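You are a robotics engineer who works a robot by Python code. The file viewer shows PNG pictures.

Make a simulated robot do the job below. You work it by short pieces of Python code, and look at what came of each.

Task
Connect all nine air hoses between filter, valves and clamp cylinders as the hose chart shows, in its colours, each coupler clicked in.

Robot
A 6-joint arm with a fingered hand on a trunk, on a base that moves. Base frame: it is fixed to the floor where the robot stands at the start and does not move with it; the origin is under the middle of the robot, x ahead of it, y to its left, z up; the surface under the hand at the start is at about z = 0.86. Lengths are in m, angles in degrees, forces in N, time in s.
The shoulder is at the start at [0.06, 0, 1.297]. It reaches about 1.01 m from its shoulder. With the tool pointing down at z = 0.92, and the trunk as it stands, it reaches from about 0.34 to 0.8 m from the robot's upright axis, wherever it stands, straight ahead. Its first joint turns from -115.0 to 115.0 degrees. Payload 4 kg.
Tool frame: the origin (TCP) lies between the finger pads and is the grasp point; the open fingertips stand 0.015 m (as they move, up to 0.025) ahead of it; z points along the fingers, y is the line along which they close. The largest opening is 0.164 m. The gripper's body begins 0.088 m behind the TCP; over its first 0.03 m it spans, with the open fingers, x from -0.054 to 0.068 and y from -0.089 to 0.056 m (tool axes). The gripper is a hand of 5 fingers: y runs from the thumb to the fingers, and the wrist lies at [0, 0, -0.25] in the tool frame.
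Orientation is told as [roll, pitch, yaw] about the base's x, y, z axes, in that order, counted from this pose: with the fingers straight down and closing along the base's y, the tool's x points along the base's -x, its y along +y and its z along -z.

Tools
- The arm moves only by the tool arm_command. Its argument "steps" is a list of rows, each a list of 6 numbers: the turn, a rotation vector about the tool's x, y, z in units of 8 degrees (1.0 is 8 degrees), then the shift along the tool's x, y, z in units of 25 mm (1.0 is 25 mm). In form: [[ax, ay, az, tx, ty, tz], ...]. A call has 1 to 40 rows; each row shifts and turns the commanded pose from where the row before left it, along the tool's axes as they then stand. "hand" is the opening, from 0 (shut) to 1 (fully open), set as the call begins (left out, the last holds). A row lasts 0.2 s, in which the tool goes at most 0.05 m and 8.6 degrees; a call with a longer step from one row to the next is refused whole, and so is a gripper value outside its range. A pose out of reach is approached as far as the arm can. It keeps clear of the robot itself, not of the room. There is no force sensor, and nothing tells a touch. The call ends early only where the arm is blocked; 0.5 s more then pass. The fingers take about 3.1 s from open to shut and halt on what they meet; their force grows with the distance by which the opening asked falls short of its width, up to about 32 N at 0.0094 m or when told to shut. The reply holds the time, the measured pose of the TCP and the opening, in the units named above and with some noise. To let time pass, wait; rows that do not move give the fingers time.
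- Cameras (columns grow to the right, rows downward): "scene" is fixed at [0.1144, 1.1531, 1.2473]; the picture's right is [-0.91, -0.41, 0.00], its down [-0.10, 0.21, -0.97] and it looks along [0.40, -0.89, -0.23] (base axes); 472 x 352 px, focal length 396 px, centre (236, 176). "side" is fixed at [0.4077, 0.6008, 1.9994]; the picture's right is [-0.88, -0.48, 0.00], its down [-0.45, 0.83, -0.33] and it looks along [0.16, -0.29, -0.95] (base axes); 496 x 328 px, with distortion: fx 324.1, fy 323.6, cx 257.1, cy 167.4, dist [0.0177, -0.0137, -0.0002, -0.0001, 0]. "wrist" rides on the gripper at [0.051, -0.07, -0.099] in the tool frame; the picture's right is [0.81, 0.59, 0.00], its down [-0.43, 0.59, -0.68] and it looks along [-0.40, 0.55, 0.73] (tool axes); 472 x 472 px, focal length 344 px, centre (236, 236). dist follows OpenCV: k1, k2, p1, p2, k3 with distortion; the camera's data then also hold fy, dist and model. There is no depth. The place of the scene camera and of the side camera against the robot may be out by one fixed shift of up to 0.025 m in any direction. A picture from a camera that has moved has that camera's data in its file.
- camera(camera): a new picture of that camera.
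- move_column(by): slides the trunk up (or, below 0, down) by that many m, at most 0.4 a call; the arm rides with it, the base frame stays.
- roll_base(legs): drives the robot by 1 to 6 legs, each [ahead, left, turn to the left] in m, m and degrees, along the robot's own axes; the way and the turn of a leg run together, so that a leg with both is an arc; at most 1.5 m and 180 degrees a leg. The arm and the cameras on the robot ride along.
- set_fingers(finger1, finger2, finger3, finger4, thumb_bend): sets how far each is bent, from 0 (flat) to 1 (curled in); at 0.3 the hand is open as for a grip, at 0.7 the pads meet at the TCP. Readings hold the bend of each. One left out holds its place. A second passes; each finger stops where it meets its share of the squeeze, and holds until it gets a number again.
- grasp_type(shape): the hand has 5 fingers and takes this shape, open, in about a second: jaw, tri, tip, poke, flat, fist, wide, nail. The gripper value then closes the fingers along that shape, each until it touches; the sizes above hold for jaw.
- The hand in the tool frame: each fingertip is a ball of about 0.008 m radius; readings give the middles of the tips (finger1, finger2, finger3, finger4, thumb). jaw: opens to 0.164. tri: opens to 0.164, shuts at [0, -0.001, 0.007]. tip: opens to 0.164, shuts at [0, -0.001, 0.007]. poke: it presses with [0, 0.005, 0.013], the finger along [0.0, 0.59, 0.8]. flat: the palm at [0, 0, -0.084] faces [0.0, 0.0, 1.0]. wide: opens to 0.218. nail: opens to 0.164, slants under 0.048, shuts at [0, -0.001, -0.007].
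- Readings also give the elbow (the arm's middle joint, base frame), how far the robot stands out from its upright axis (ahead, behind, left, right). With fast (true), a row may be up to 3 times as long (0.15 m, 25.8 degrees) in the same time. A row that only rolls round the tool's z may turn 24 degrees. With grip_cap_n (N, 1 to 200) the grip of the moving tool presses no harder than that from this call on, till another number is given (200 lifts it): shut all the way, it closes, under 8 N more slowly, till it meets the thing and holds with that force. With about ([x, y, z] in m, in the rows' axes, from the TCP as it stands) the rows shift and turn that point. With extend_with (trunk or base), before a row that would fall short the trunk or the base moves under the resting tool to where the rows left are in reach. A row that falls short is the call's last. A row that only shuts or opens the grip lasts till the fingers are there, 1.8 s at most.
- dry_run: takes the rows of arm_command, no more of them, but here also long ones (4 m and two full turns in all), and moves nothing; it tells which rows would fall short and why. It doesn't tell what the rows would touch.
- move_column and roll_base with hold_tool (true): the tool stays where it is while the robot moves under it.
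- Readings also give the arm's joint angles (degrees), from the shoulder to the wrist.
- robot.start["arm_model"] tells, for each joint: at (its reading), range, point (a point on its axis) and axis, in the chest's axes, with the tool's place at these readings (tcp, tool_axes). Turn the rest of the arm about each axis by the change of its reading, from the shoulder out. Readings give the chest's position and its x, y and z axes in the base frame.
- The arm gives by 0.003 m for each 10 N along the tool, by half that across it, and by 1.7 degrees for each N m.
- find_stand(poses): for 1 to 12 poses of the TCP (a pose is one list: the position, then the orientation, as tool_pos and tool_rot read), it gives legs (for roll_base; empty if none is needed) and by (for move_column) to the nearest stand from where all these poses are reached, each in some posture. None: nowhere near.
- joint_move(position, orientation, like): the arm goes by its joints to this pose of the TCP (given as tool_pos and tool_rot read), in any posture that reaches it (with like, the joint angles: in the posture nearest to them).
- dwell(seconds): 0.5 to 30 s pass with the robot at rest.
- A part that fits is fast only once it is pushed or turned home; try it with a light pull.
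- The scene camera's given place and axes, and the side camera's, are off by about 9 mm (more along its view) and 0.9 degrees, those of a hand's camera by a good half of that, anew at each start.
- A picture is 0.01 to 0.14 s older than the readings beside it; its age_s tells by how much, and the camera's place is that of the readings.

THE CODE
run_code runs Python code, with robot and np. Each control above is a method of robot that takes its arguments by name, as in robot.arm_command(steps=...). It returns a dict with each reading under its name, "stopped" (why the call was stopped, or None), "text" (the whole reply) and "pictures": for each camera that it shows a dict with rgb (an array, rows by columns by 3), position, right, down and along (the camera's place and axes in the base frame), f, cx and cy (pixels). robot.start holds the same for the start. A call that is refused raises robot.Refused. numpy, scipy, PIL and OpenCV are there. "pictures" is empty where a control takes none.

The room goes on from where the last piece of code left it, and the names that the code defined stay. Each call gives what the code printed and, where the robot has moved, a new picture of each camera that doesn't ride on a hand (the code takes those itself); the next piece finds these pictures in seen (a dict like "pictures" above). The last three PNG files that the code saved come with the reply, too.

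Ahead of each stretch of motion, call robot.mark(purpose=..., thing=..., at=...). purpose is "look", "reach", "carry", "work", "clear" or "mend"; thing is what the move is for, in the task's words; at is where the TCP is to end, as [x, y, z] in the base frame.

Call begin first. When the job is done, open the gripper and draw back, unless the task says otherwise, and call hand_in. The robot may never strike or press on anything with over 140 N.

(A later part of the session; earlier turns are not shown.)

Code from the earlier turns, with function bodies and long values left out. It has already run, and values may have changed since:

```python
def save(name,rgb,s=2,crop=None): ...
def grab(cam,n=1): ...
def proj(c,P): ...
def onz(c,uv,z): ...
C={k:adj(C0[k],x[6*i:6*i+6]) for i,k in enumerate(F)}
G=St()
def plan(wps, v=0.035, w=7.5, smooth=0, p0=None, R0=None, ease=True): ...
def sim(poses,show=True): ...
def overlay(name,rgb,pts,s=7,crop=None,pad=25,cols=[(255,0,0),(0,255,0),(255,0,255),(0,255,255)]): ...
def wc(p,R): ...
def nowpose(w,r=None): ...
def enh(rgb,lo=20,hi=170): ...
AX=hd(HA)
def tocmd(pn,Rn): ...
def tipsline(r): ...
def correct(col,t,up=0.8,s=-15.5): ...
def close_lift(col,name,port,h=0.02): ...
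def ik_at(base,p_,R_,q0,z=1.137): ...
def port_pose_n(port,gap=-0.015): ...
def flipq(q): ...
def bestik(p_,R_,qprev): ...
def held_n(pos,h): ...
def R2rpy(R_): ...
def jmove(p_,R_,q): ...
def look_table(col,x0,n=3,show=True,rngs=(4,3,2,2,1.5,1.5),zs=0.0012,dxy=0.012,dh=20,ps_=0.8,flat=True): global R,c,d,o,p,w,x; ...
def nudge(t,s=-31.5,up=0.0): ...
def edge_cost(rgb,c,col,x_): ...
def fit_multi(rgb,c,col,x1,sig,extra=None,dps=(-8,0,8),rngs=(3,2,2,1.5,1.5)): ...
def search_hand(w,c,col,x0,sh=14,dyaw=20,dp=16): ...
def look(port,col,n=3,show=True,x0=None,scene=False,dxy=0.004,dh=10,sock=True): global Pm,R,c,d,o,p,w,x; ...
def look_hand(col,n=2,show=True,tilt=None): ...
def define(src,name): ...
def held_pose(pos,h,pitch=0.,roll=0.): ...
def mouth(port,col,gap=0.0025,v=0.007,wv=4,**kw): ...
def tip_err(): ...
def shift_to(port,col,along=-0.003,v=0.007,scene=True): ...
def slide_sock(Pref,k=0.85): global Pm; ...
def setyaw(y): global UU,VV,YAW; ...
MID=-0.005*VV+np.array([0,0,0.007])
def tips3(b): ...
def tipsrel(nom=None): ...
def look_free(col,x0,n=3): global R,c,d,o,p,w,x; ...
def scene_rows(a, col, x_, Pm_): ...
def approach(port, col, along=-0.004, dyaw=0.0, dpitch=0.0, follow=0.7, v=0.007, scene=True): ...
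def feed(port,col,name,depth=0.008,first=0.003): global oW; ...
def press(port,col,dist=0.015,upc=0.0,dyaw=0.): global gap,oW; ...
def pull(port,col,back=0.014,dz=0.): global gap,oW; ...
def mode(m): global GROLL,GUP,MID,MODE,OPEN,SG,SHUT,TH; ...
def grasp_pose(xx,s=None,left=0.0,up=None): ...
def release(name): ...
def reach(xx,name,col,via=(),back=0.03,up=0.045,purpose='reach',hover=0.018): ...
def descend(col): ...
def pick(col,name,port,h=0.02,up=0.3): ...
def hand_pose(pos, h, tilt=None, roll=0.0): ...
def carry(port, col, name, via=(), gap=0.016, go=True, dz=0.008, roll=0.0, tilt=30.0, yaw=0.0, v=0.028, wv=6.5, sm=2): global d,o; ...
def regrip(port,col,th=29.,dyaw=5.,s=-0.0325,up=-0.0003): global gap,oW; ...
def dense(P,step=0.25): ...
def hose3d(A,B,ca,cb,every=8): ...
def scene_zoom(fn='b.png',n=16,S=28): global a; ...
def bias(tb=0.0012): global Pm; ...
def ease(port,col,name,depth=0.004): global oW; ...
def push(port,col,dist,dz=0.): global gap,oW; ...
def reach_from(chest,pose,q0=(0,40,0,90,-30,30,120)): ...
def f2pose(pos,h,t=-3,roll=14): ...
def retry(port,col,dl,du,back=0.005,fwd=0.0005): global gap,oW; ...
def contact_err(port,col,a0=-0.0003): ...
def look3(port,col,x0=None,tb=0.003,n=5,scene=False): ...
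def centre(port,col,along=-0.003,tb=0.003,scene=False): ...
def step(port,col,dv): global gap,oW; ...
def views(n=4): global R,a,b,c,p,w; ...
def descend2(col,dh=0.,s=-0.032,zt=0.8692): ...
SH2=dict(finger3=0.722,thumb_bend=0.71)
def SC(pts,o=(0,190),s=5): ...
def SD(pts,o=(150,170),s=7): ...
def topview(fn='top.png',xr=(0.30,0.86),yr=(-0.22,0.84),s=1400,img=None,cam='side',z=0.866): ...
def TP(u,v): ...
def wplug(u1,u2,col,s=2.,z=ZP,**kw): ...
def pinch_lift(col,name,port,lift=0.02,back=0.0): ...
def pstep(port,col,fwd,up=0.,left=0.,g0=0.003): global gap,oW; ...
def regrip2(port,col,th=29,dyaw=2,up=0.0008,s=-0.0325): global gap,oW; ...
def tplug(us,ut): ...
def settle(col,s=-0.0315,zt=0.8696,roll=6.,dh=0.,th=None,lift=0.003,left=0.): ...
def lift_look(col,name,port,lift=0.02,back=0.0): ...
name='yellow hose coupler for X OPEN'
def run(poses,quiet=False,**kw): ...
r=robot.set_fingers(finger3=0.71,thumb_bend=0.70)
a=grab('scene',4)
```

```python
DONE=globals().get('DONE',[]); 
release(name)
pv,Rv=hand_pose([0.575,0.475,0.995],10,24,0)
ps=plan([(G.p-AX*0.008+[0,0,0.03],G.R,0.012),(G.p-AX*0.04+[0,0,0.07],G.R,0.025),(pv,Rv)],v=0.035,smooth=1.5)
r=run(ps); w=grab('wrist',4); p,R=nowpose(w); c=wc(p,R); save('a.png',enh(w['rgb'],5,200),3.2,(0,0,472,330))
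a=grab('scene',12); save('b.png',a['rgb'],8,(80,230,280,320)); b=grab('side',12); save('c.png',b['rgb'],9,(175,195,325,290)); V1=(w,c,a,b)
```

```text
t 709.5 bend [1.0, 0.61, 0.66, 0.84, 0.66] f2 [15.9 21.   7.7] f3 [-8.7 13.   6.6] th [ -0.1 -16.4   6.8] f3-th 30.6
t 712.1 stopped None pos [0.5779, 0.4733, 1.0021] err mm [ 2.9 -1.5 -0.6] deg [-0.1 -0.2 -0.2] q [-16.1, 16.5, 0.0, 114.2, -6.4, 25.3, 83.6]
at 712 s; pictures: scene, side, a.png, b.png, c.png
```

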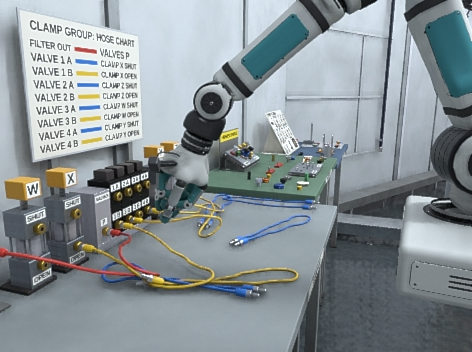

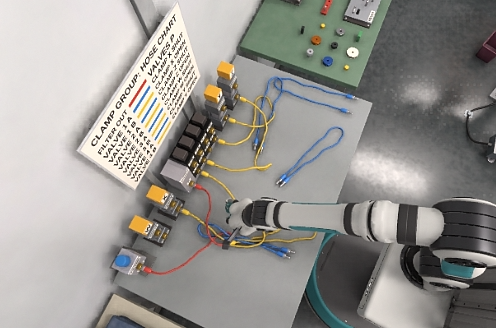

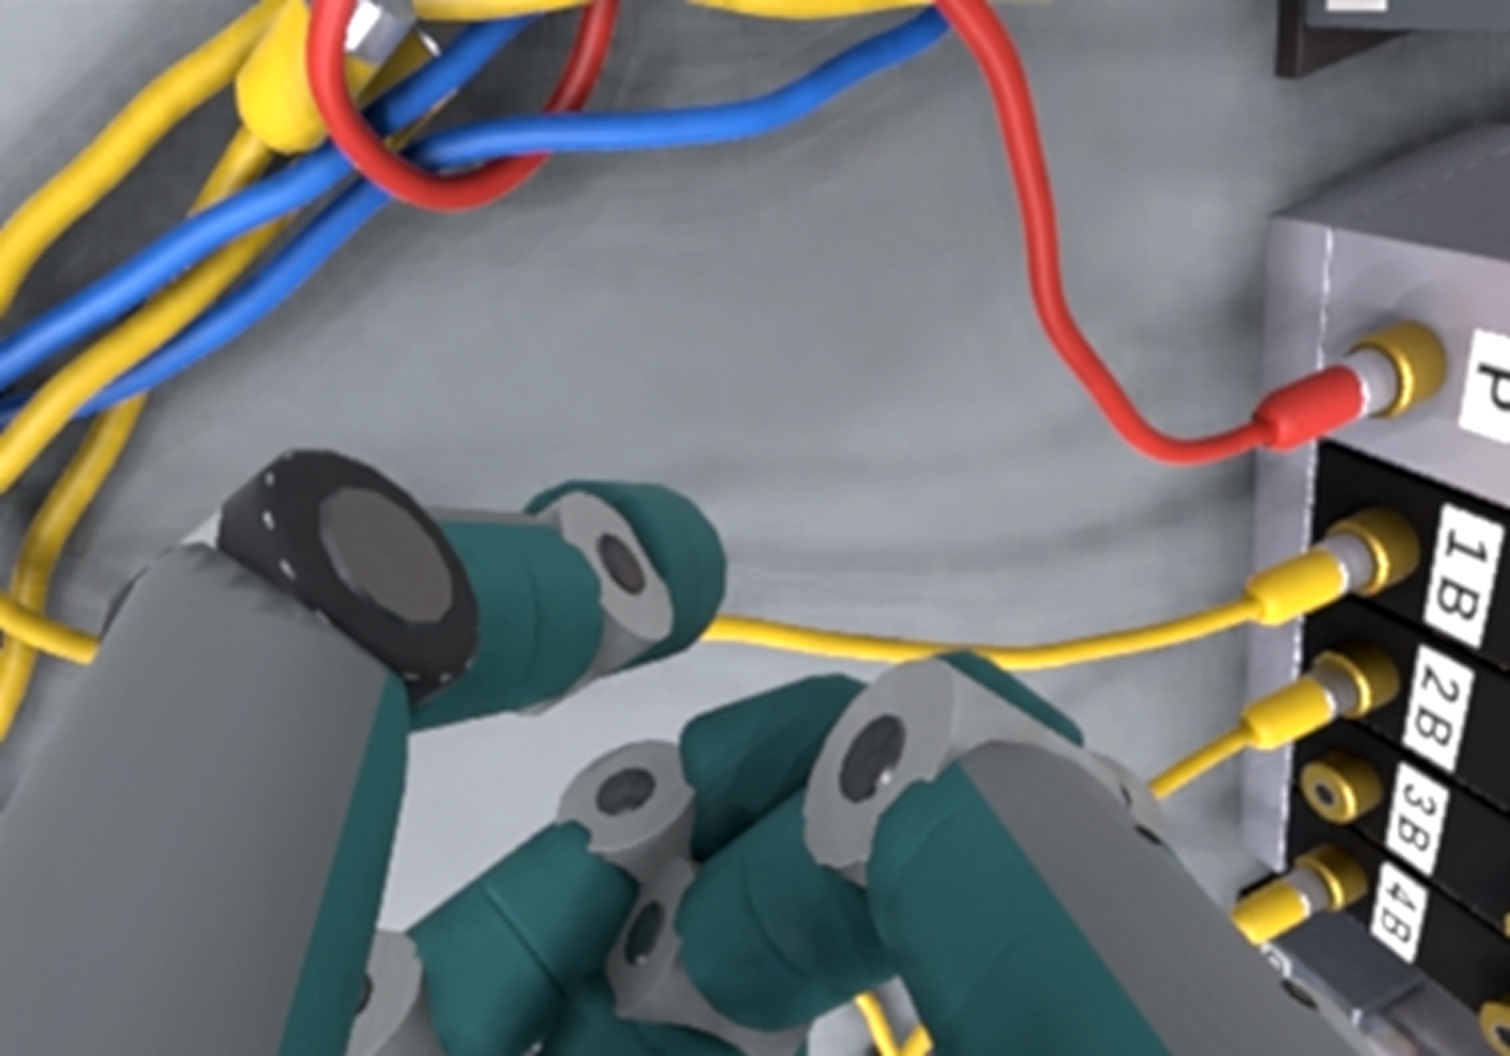

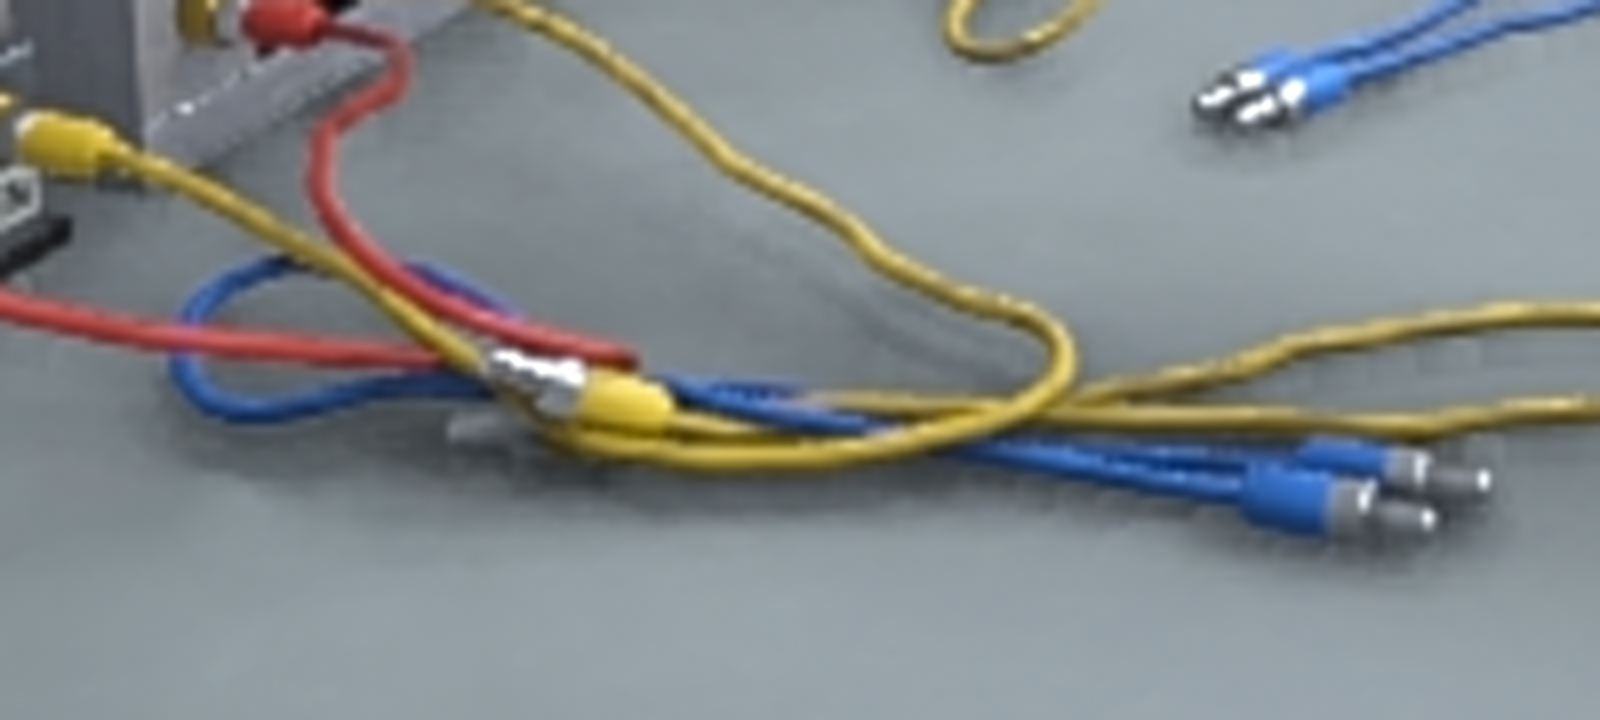

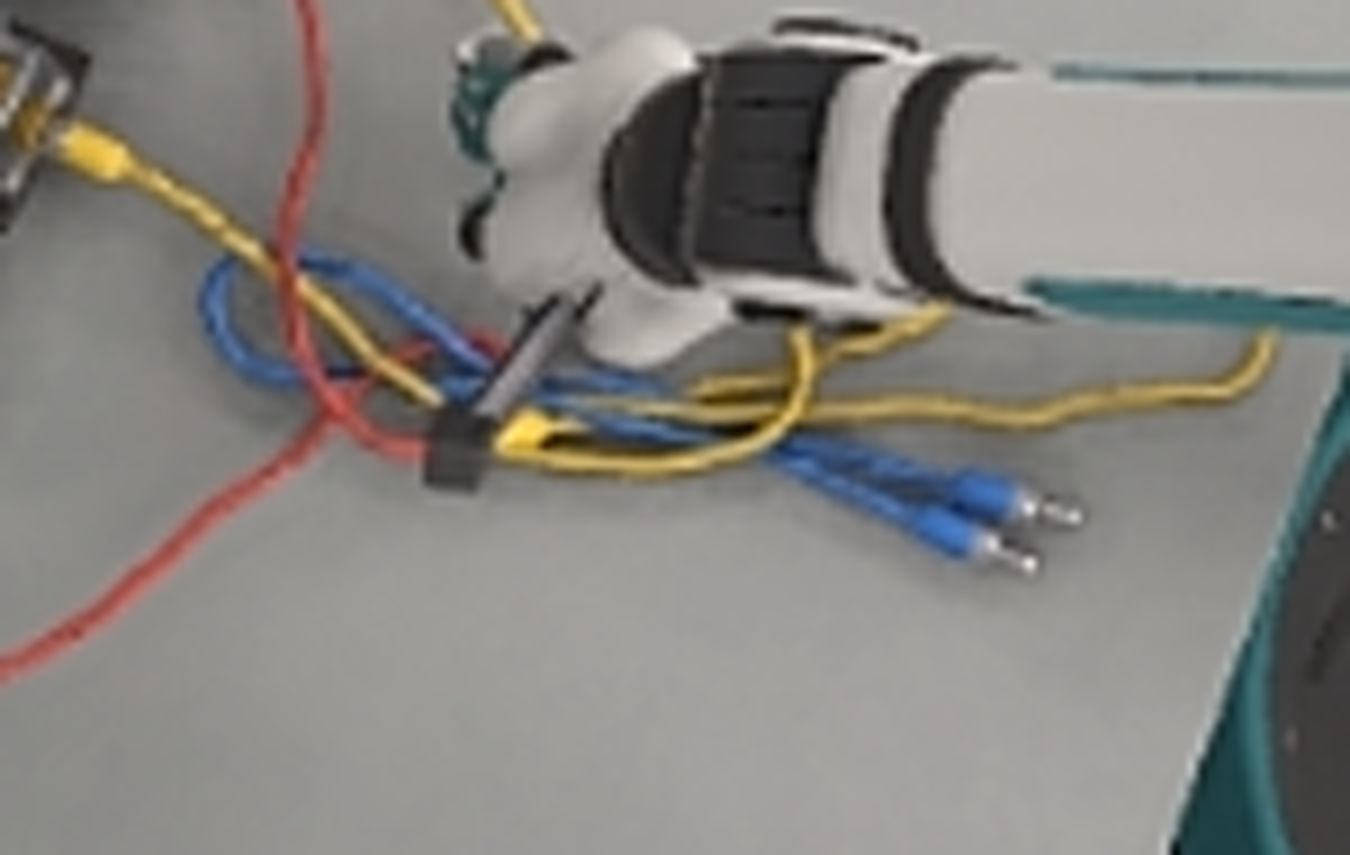

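```python
A=np.array([(430,152),(500,135),(560,130),(650,127),(750,117),(800,90),(860,58),(940,22)])/3.2
B=np.array([(520,385),(490,365),(440,330),(390,292),(350,268),(310,260),(260,258),(225,270)])/9+[175,195]
print(hose3d(A,B,c,C['side'],every=20).round(4))
Bs=np.array([(600,350),(520,318),(470,290),(420,268),(350,258),(280,262),(220,283),(190,310)])/8+[80,230]
print(hose3d(A,Bs,c,C['scene'],every=20).round(4))
# red R1 and curl
Ar=np.array([(960,5),(1010,90),(1035,200),(1050,300),(1100,385),(1150,445),(1200,452),(1260,432)])/3.2
Br=np.array([(310,370),(290,300),(288,240),(300,180),(318,120),(312,50),(303,0)])/9+[175,195]
Brs=np.array([(440,300),(390,275),(345,235),(320,180),(330,130),(370,100),(403,70),(385,38),(330,22)])/8+[80,230]
print(hose3d(Ar,Brs,c,C['scene'],every=30).round(4))
for u in [(1030,562),(1075,515),(970,548),(1015,505),(215,310),(330,415),(800,380)]: print(u,onz(C['side'],np.array(u)/9+[175,195],0.868).round(3))
```

```text
[[5.839e-01 5.165e-01 8.316e-01 2.000e-04]
 [5.878e-01 5.161e-01 8.287e-01 1.000e-04]
 [5.922e-01 5.155e-01 8.236e-01 0.000e+00]
 [5.966e-01 5.149e-01 8.183e-01 0.000e+00]
 [6.010e-01 5.143e-01 8.137e-01 2.000e-04]
 [6.048e-01 5.140e-01 8.134e-01 3.000e-04]
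 [6.079e-01 5.139e-01 8.162e-01 2.000e-04]
 [6.112e-01 5.137e-01 8.187e-01 2.000e-04]
 [6.145e-01 5.134e-01 8.206e-01 1.000e-04]
 [6.178e-01 5.131e-01 8.224e-01 1.000e-04]
 [6.211e-01 5.127e-01 8.242e-01 0.000e+00]
 [6.244e-01 5.123e-01 8.259e-01 1.000e-04]
 [6.277e-01 5.119e-01 8.275e-01 2.000e-04]
 [6.292e-01 5.122e-01 8.351e-01 1.000e-04]
 [6.325e-01 5.117e-01 8.362e-01 0.000e+00]
 [6.360e-01 5.113e-01 8.369e-01 1.000e-04]
 [6.393e-01 5.113e-01 8.387e-01 2.000e-04]
 [6.408e-01 5.117e-01 8.449e-01 0.000e+00]
 [6.425e-01 5.120e-01 8.506e-01 1.000e-04]
 [6.441e-01 5.123e-01 8.558e-01 1.000e-04]
 [6.459e-01 5.126e-01 8.606e-01 2.000e-04]
 [6.515e-01 5.122e-01 8.552e-01 3.000e-04]
 [6.547e-01 5.132e-01 8.559e-01 0.000e+00]
 [6.565e-01 5.144e-01 8.596e-01 2.000e-04]
 [6.597e-01 5.154e-01 8.601e-01 1.000e-04]
 [6.616e-01 5.165e-01 8.635e-01 1.000e-04]
 [6.634e-01 5.175e-01 8.666e-01 2.000e-04]
 [6.651e-01 5.187e-01 8.701e-01 1.000e-04]
 [6.666e-01 5.200e-01 8.737e-01 2.000e-04]
 [6.668e-01 5.212e-01 8.797e-01 0.000e+00]
 [6.672e-01 5.223e-01 8.852e-01 1.000e-04]
 [6.675e-01 5.234e-01 8.903e-01 1.000e-04]
 [6.680e-01 5.244e-01 8.951e-01 1.000e-04]
 [6.685e-01 5.254e-01 8.996e-01 1.000e-04]]
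[[5.773e-01 5.228e-01 8.849e-01 0.000e+00]
 [5.801e-01 5.229e-01 8.853e-01 1.000e-04]
 [5.828e-01 5.230e-01 8.858e-01 2.000e-04]
 [5.855e-01 5.230e-01 8.862e-01 2.000e-04]
 [5.881e-01 5.229e-01 8.864e-01 2.000e-04]
 [5.909e-01 5.229e-01 8.868e-01 0.000e+00]
 [5.937e-01 5.225e-01 8.869e-01 2.000e-04]
 [5.965e-01 5.222e-01 8.872e-01 1.000e-04]
 [5.993e-01 5.218e-01 8.872e-01 1.000e-04]
 [6.021e-01 5.213e-01 8.872e-01 2.000e-04]
 [6.049e-01 5.209e-01 8.877e-01 0.000e+00]
 [6.077e-01 5.204e-01 8.880e-01 2.000e-04]
 [6.105e-01 5.200e-01 8.886e-01 1.000e-04]
 [6.133e-01 5.195e-01 8.889e-01 2.000e-04]
 [6.162e-01 5.191e-01 8.895e-01 1.000e-04]
 [6.190e-01 5.189e-01 8.902e-01 2.000e-04]
 [6.218e-01 5.185e-01 8.904e-01 1.000e-04]
 [6.248e-01 5.182e-01 8.908e-01 1.000e-04]
 [6.277e-01 5.178e-01 8.909e-01 2.000e-04]
 [6.307e-01 5.176e-01 8.913e-01 1.000e-04]
 [6.338e-01 5.173e-01 8.917e-01 1.000e-04]
 [6.363e-01 5.178e-01 8.925e-01 0.000e+00]
 [6.391e-01 5.185e-01 8.928e-01 2.000e-04]
 [6.421e-01 5.192e-01 8.929e-01 1.000e-04]
 [6.449e-01 5.198e-01 8.930e-01 0.000e+00]
 [6.478e-01 5.204e-01 8.931e-01 2.000e-04]
 [6.508e-01 5.212e-01 8.932e-01 2.000e-04]
 [6.537e-01 5.218e-01 8.933e-01 0.000e+00]
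 [6.566e-01 5.224e-01 8.933e-01 2.000e-04]
 [6.601e-01 5.228e-01 8.926e-01 0.000e+00]
 [6.637e-01 5.232e-01 8.918e-01 1.000e-04]
 [6.670e-01 5.235e-01 8.912e-01 2.000e-04]
 [6.706e-01 5.239e-01 8.904e-01 1.000e-04]
 [6.743e-01 5.243e-01 8.896e-01 0.000e+00]]
[[6.533e-01 5.308e-01 9.331e-01 1.100e-03]
 [6.563e-01 5.276e-01 9.314e-01 1.200e-03]
 [6.594e-01 5.242e-01 9.296e-01 1.400e-03]
 [6.626e-01 5.207e-01 9.277e-01 1.600e-03]
 [6.661e-01 5.170e-01 9.257e-01 1.700e-03]
 [6.690e-01 5.131e-01 9.236e-01 9.000e-04]
 [6.721e-01 5.090e-01 9.213e-01 0.000e+00]
 [6.734e-01 5.050e-01 9.209e-01 0.000e+00]
 [6.747e-01 5.009e-01 9.205e-01 0.000e+00]
 [6.761e-01 4.967e-01 9.201e-01 1.000e-04]
 [6.764e-01 4.925e-01 9.206e-01 1.000e-04]
 [6.773e-01 4.882e-01 9.206e-01 0.000e+00]
 [6.776e-01 4.840e-01 9.212e-01 0.000e+00]
 [6.780e-01 4.797e-01 9.220e-01 1.000e-04]
 [6.824e-01 4.741e-01 9.196e-01 1.000e-04]
 [6.877e-01 4.679e-01 9.164e-01 0.000e+00]
 [6.934e-01 4.613e-01 9.130e-01 0.000e+00]
 [6.994e-01 4.542e-01 9.094e-01 1.000e-04]
 [6.966e-01 4.533e-01 9.183e-01 0.000e+00]
 [7.028e-01 4.467e-01 9.160e-01 1.000e-04]
 [7.097e-01 4.393e-01 9.128e-01 2.000e-04]
 [7.142e-01 4.364e-01 9.147e-01 2.000e-04]
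 [7.222e-01 4.327e-01 9.135e-01 1.000e-04]
 [7.294e-01 4.309e-01 9.130e-01 2.000e-04]
 [7.352e-01 4.311e-01 9.136e-01 3.000e-04]
 [7.402e-01 4.312e-01 9.142e-01 1.800e-03]]
(1030, 562) [0.368 0.482 0.868]
(1075, 515) [0.361 0.459 0.868]
(970, 548) [0.39  0.489 0.868]
(1015, 505) [0.382 0.467 0.868]
(215, 310) [0.686 0.552 0.868]
(330, 415) [0.626 0.564 0.868]
(800, 380) [0.475 0.466 0.868]
at 712 s; pictures: none, as the robot has not moved
```

```python
nameB='blue hose hooked round the red one'
robot.mark(purpose='reach',thing=nameB,at=[0.615,0.518,0.895])
pv,Rv=hand_pose([0.612,0.515,0.925],-5,24,6)
ps=plan([(pv+[-0.006,-0.006,0.02],Rv),(pv,Rv,0.012)],v=0.028,smooth=1.2); r=run(ps); tipsline(r)
w=grab('wrist',4); p,R=nowpose(w); c=wc(p,R)
hs=np.array([[0.58,0.5229,0.8853],[0.5965,0.5222,0.8872],[0.6105,0.52,0.8886],[0.6248,0.5182,0.8908],[0.639,0.5185,0.8928],[0.6537,0.5218,0.8933]])
overlay('a.png',enh(w['rgb'],5,200),[proj(c,hs)],s=3,crop=(40,40,440,340))
a=grab('scene',8); save('b.png',a['rgb'],8,(80,220,220,320))
```

```text
t 713.8 stopped None pos [0.6152, 0.5144, 0.9325] err mm [ 3.3  0.3 -0.1] deg [-0.2  0.  -0.3] q [-19.5, 29.4, 0.0, 106.9, -14.2, 19.9, 110.2]
t 713.8 bend [1.0, 0.61, 0.66, 0.84, 0.66] f2 [15.9 21.   7.7] f3 [-8.7 13.   6.6] th [ -0.1 -16.4   6.8] f3-th 30.6
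a.png crop (40, 40, 440, 340) s 3
at 714 s; pictures: scene, side, a.png, b.png
```

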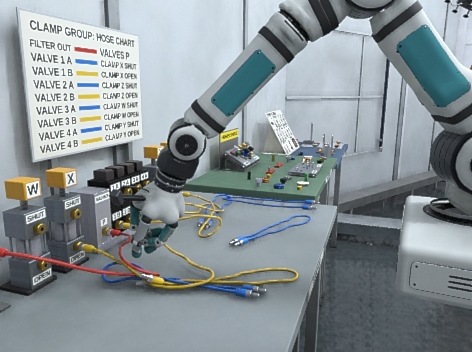

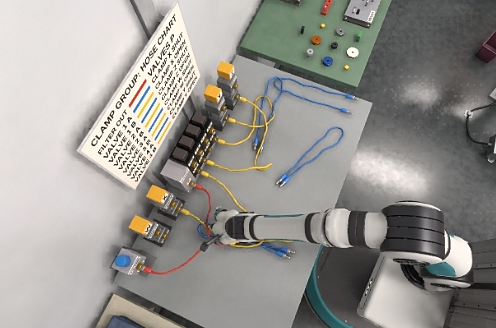

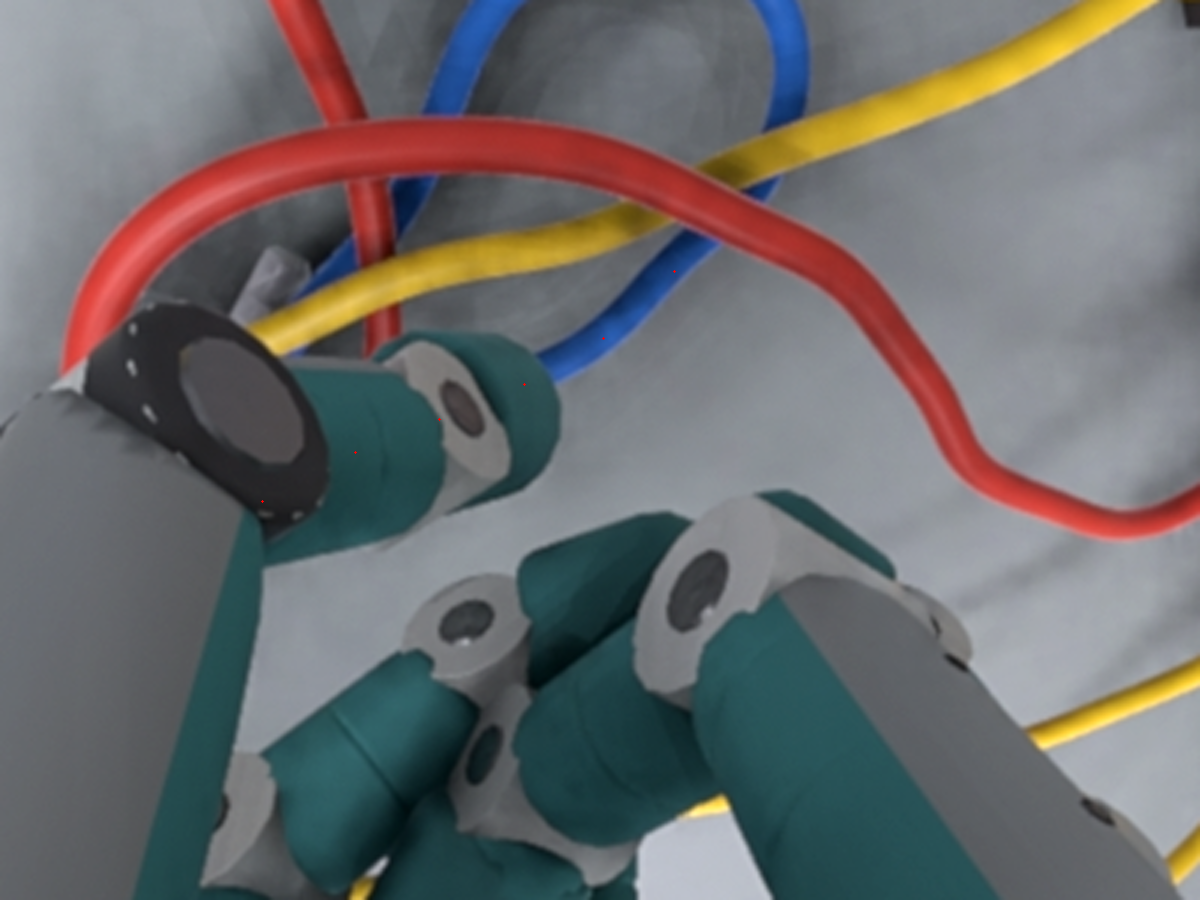

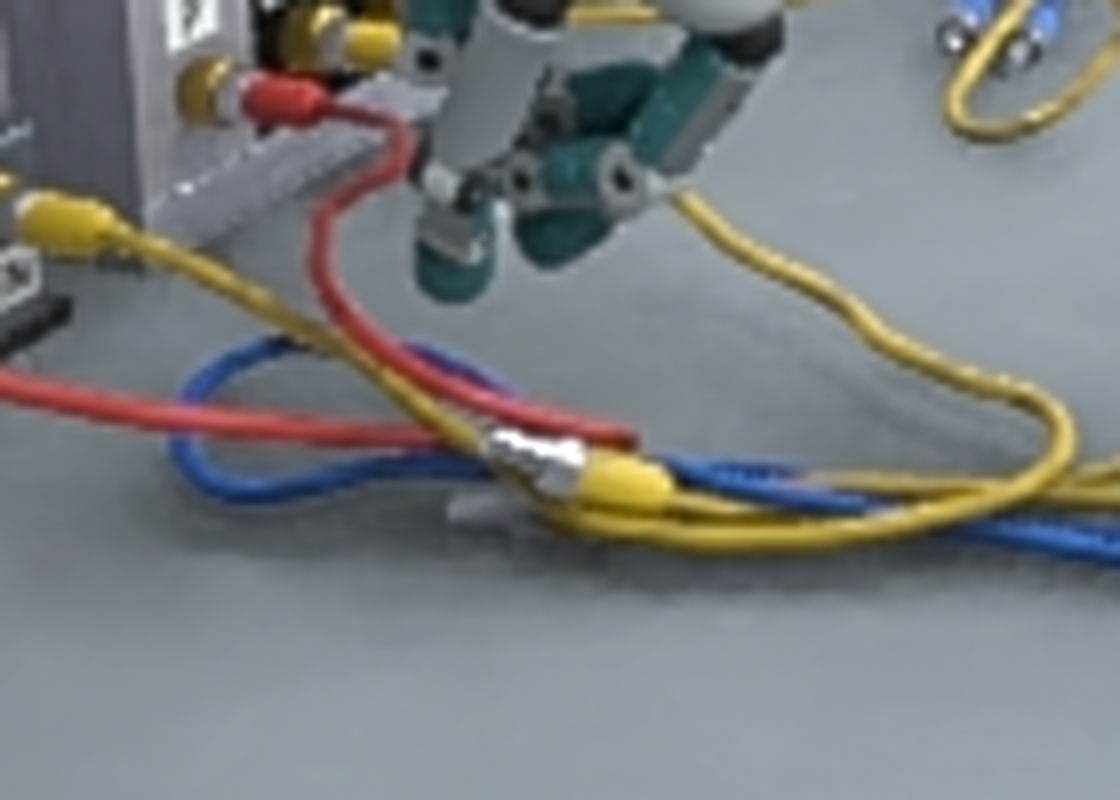

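```python
for u in [(400,275),(470,258),(560,243),(630,220)]: print(onz(c,np.array(u)/3+40,0.895).round(4))
pv,Rv=tocmd(*hand_pose([0.621,0.5145,0.8875],-5,24,10))
r=run(plan([(pv+[0,0,0.02],Rv,0.012),(pv,Rv,0.007)],smooth=0.8)); tipsline(r)
w=grab('wrist',4); p,R=nowpose(w); c=wc(p,R); print(p+R@MID)
overlay('a.png',enh(w['rgb'],5,200),[proj(c,hs)],s=3,crop=(40,40,440,340))
a=grab('scene',8); save('b.png',a['rgb'],8,(80,220,220,320))
```

```text
[0.6163 0.5439 0.895 ]
[0.6262 0.5408 0.895 ]
[0.639  0.5357 0.895 ]
[0.65   0.5331 0.895 ]
t 715.3 stopped None pos [0.621, 0.5123, 0.895] err mm [ 2.9  0.1 -0.4] deg [-0.2 -0.1 -0.3] q [-17.5, 33.6, 0.0, 107.1, -3.2, 13.3, 99.7]
t 715.3 bend [1.0, 0.61, 0.66, 0.84, 0.66] f2 [15.9 21.   7.7] f3 [-8.7 13.   6.6] th [ -0.1 -16.4   6.8] f3-th 30.6
[0.62096937 0.51441907 0.88704801]
a.png crop (40, 40, 440, 340) s 3
at 717 s; pictures: scene, side, a.png, b.png
```

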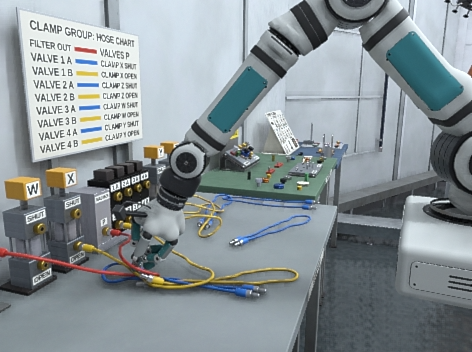

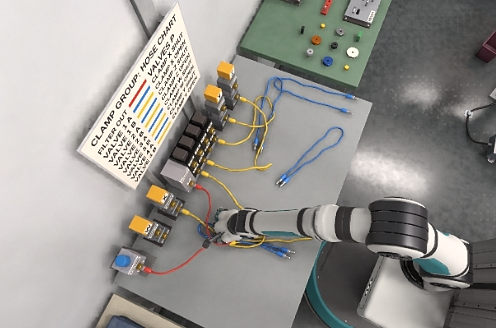

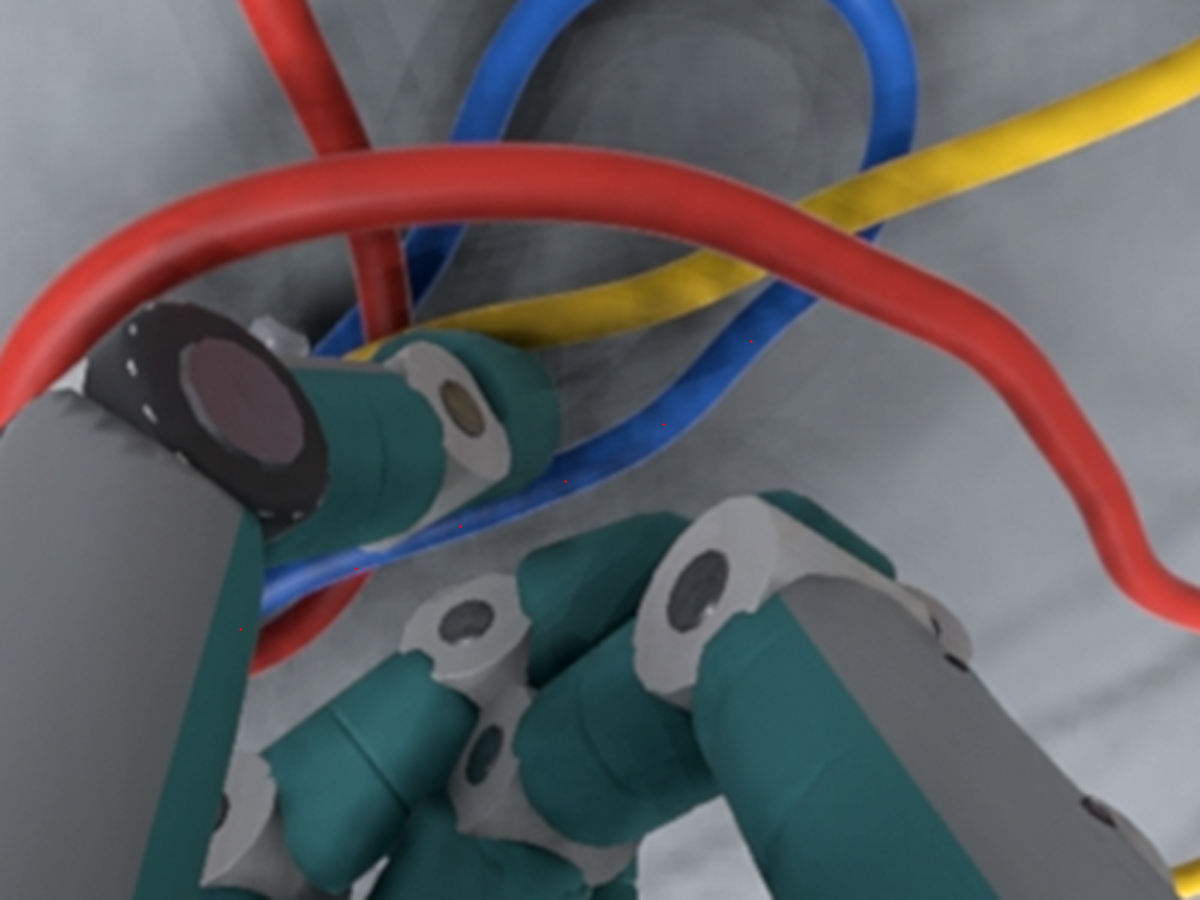

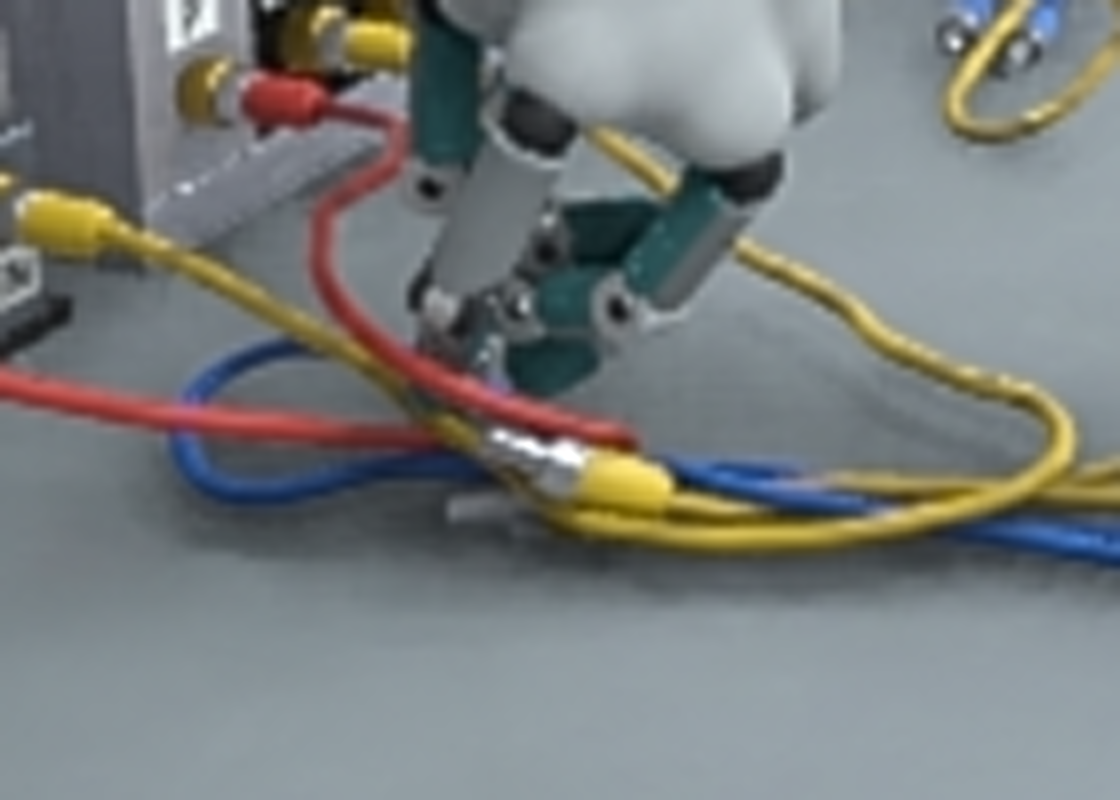

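```python
r=robot.set_fingers(**SH2); G.last=r; tipsline(r)
robot.mark(purpose='work',thing=nameB,at=[0.61,0.42,1.30])
ps=plan([hand_pose([0.622,0.495,0.900],-5,24,6),hand_pose([0.622,0.455,0.945],-3,26,0),hand_pose([0.62,0.43,0.985],0,28,0)],v=0.015,w=4,smooth=1.2)
r=run(ps); tipsline(r); views()
```

```text
t 718.0 bend [1.0, 0.61, 0.69, 0.84, 0.7] f2 [15.9 21.   7.7] f3 [-6.2  8.3  6.2] th [ -0.1 -10.    8.4] f3-th 19.4
t 720.7 stopped None pos [0.6221, 0.4303, 0.9915] err mm [ 2.7  0.5 -1.1] deg [ 0.1 -0.  -0.2] q [-12.0, 20.8, 0.0, 111.0, -15.5, 21.3, 97.5]
t 720.7 bend [1.0, 0.61, 0.69, 0.84, 0.7] f2 [15.9 21.   7.7] f3 [-5.2  7.6  5.7] th [ -0.1 -10.    8.4] f3-th 18.5
at 721 s; pictures: scene, side, a.png, b.png, c.png
```

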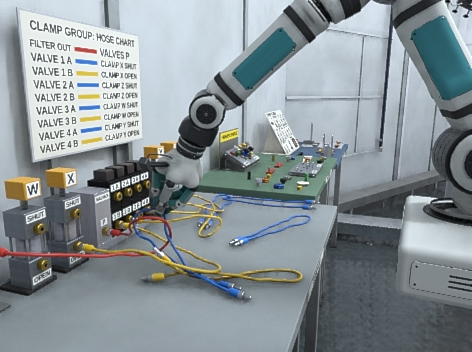

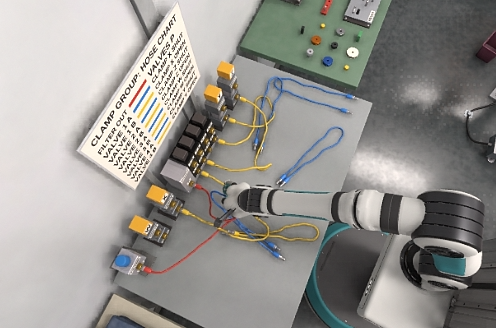

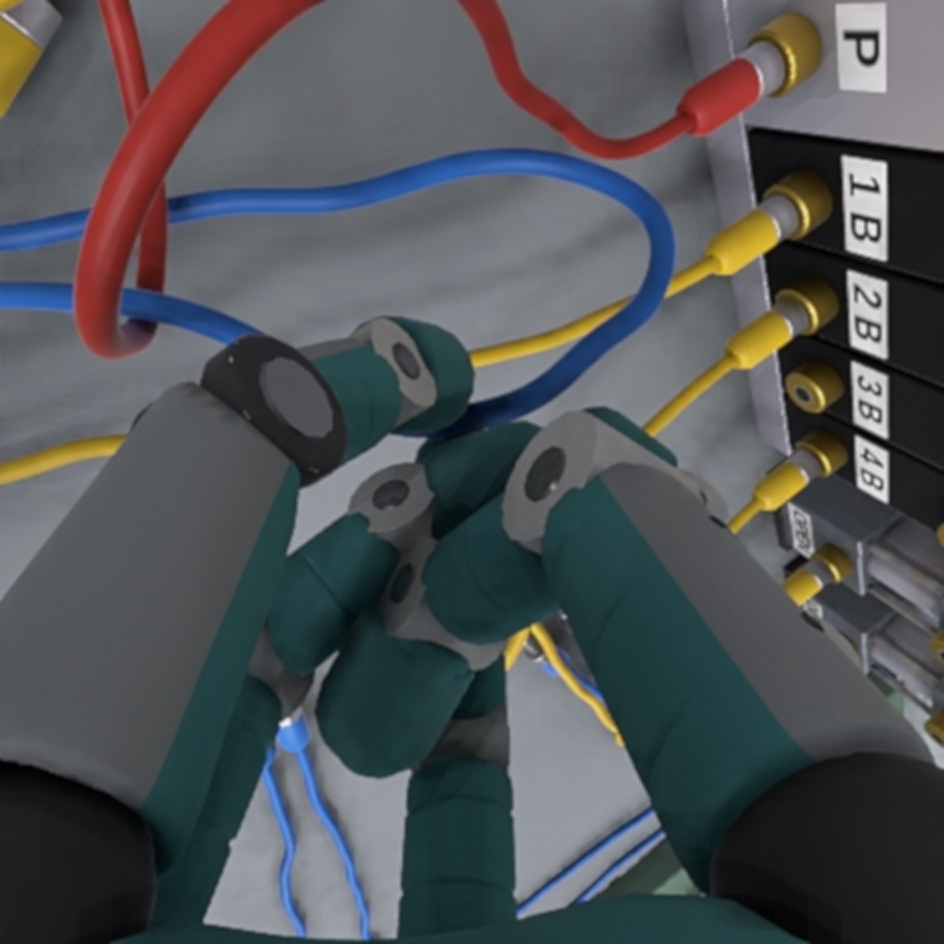

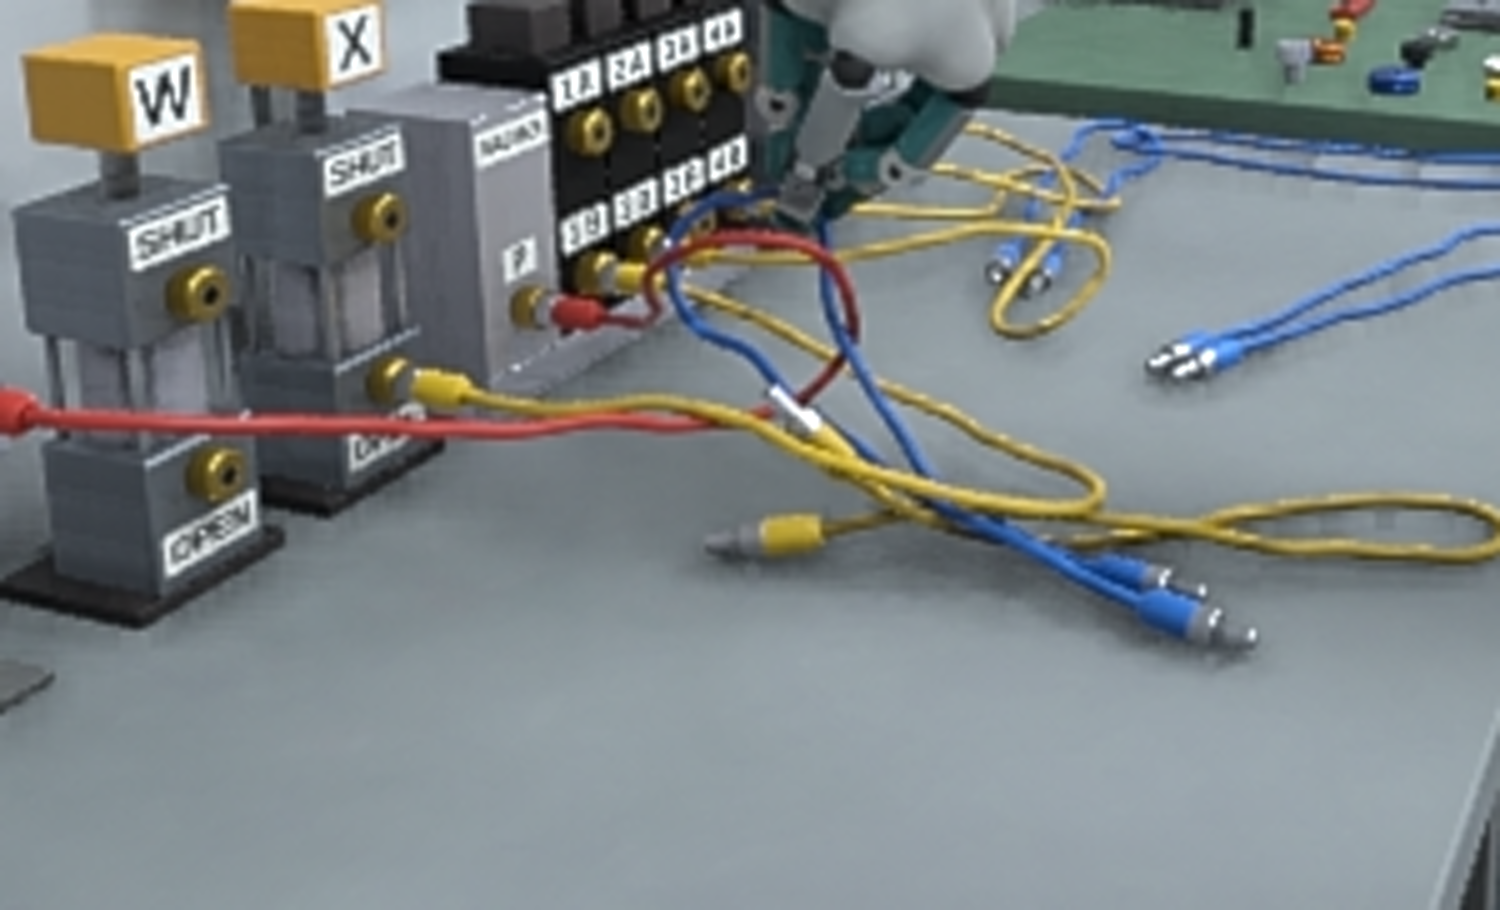

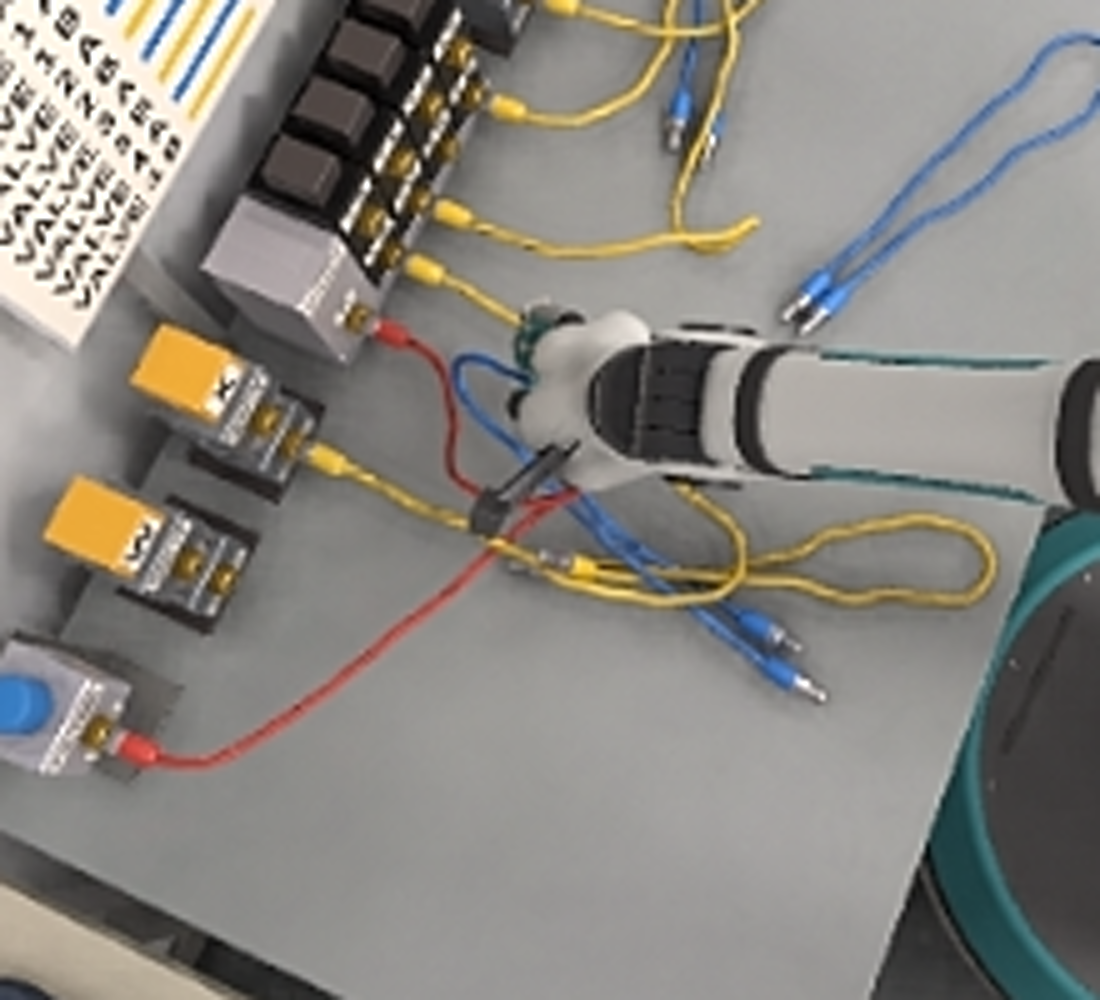

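```python
ps=plan([hand_pose([0.615,0.455,1.03],3,32,0),hand_pose([0.60,0.48,1.13],8,40,0)],v=0.018,w=4,smooth=1.2); Q,e=sim(ps)
r=run(ps); tipsline(r); a=grab('scene',4); save('b.png',a['rgb'],4.5,(0,110,320,330)); w=grab('wrist',2); save('a.png',w['rgb'],2)
```

```text
rows 10 min [-18.   3.   0. 112. -17.  21.  94.] max [-13.  20.   0. 115. -16.  23.  98.] end [-18.   3.   0. 115. -16.  23.  94.] err 0.0 maxstep 2.1
t 723.3 stopped None pos [0.5996, 0.4796, 1.1374] err mm [1.7 0.  0. ] deg [ 0.2 -0.  -0.4] q [-17.4, 3.5, 0.0, 114.8, -15.8, 22.8, 94.3]
t 723.3 bend [1.0, 0.61, 0.7, 0.84, 0.7] f2 [15.9 21.   7.7] f3 [-5.2  7.6  5.7] th [ 0.6 -9.7  6.6] f3-th 18.3
at 723 s; pictures: scene, side, b.png, a.png
```

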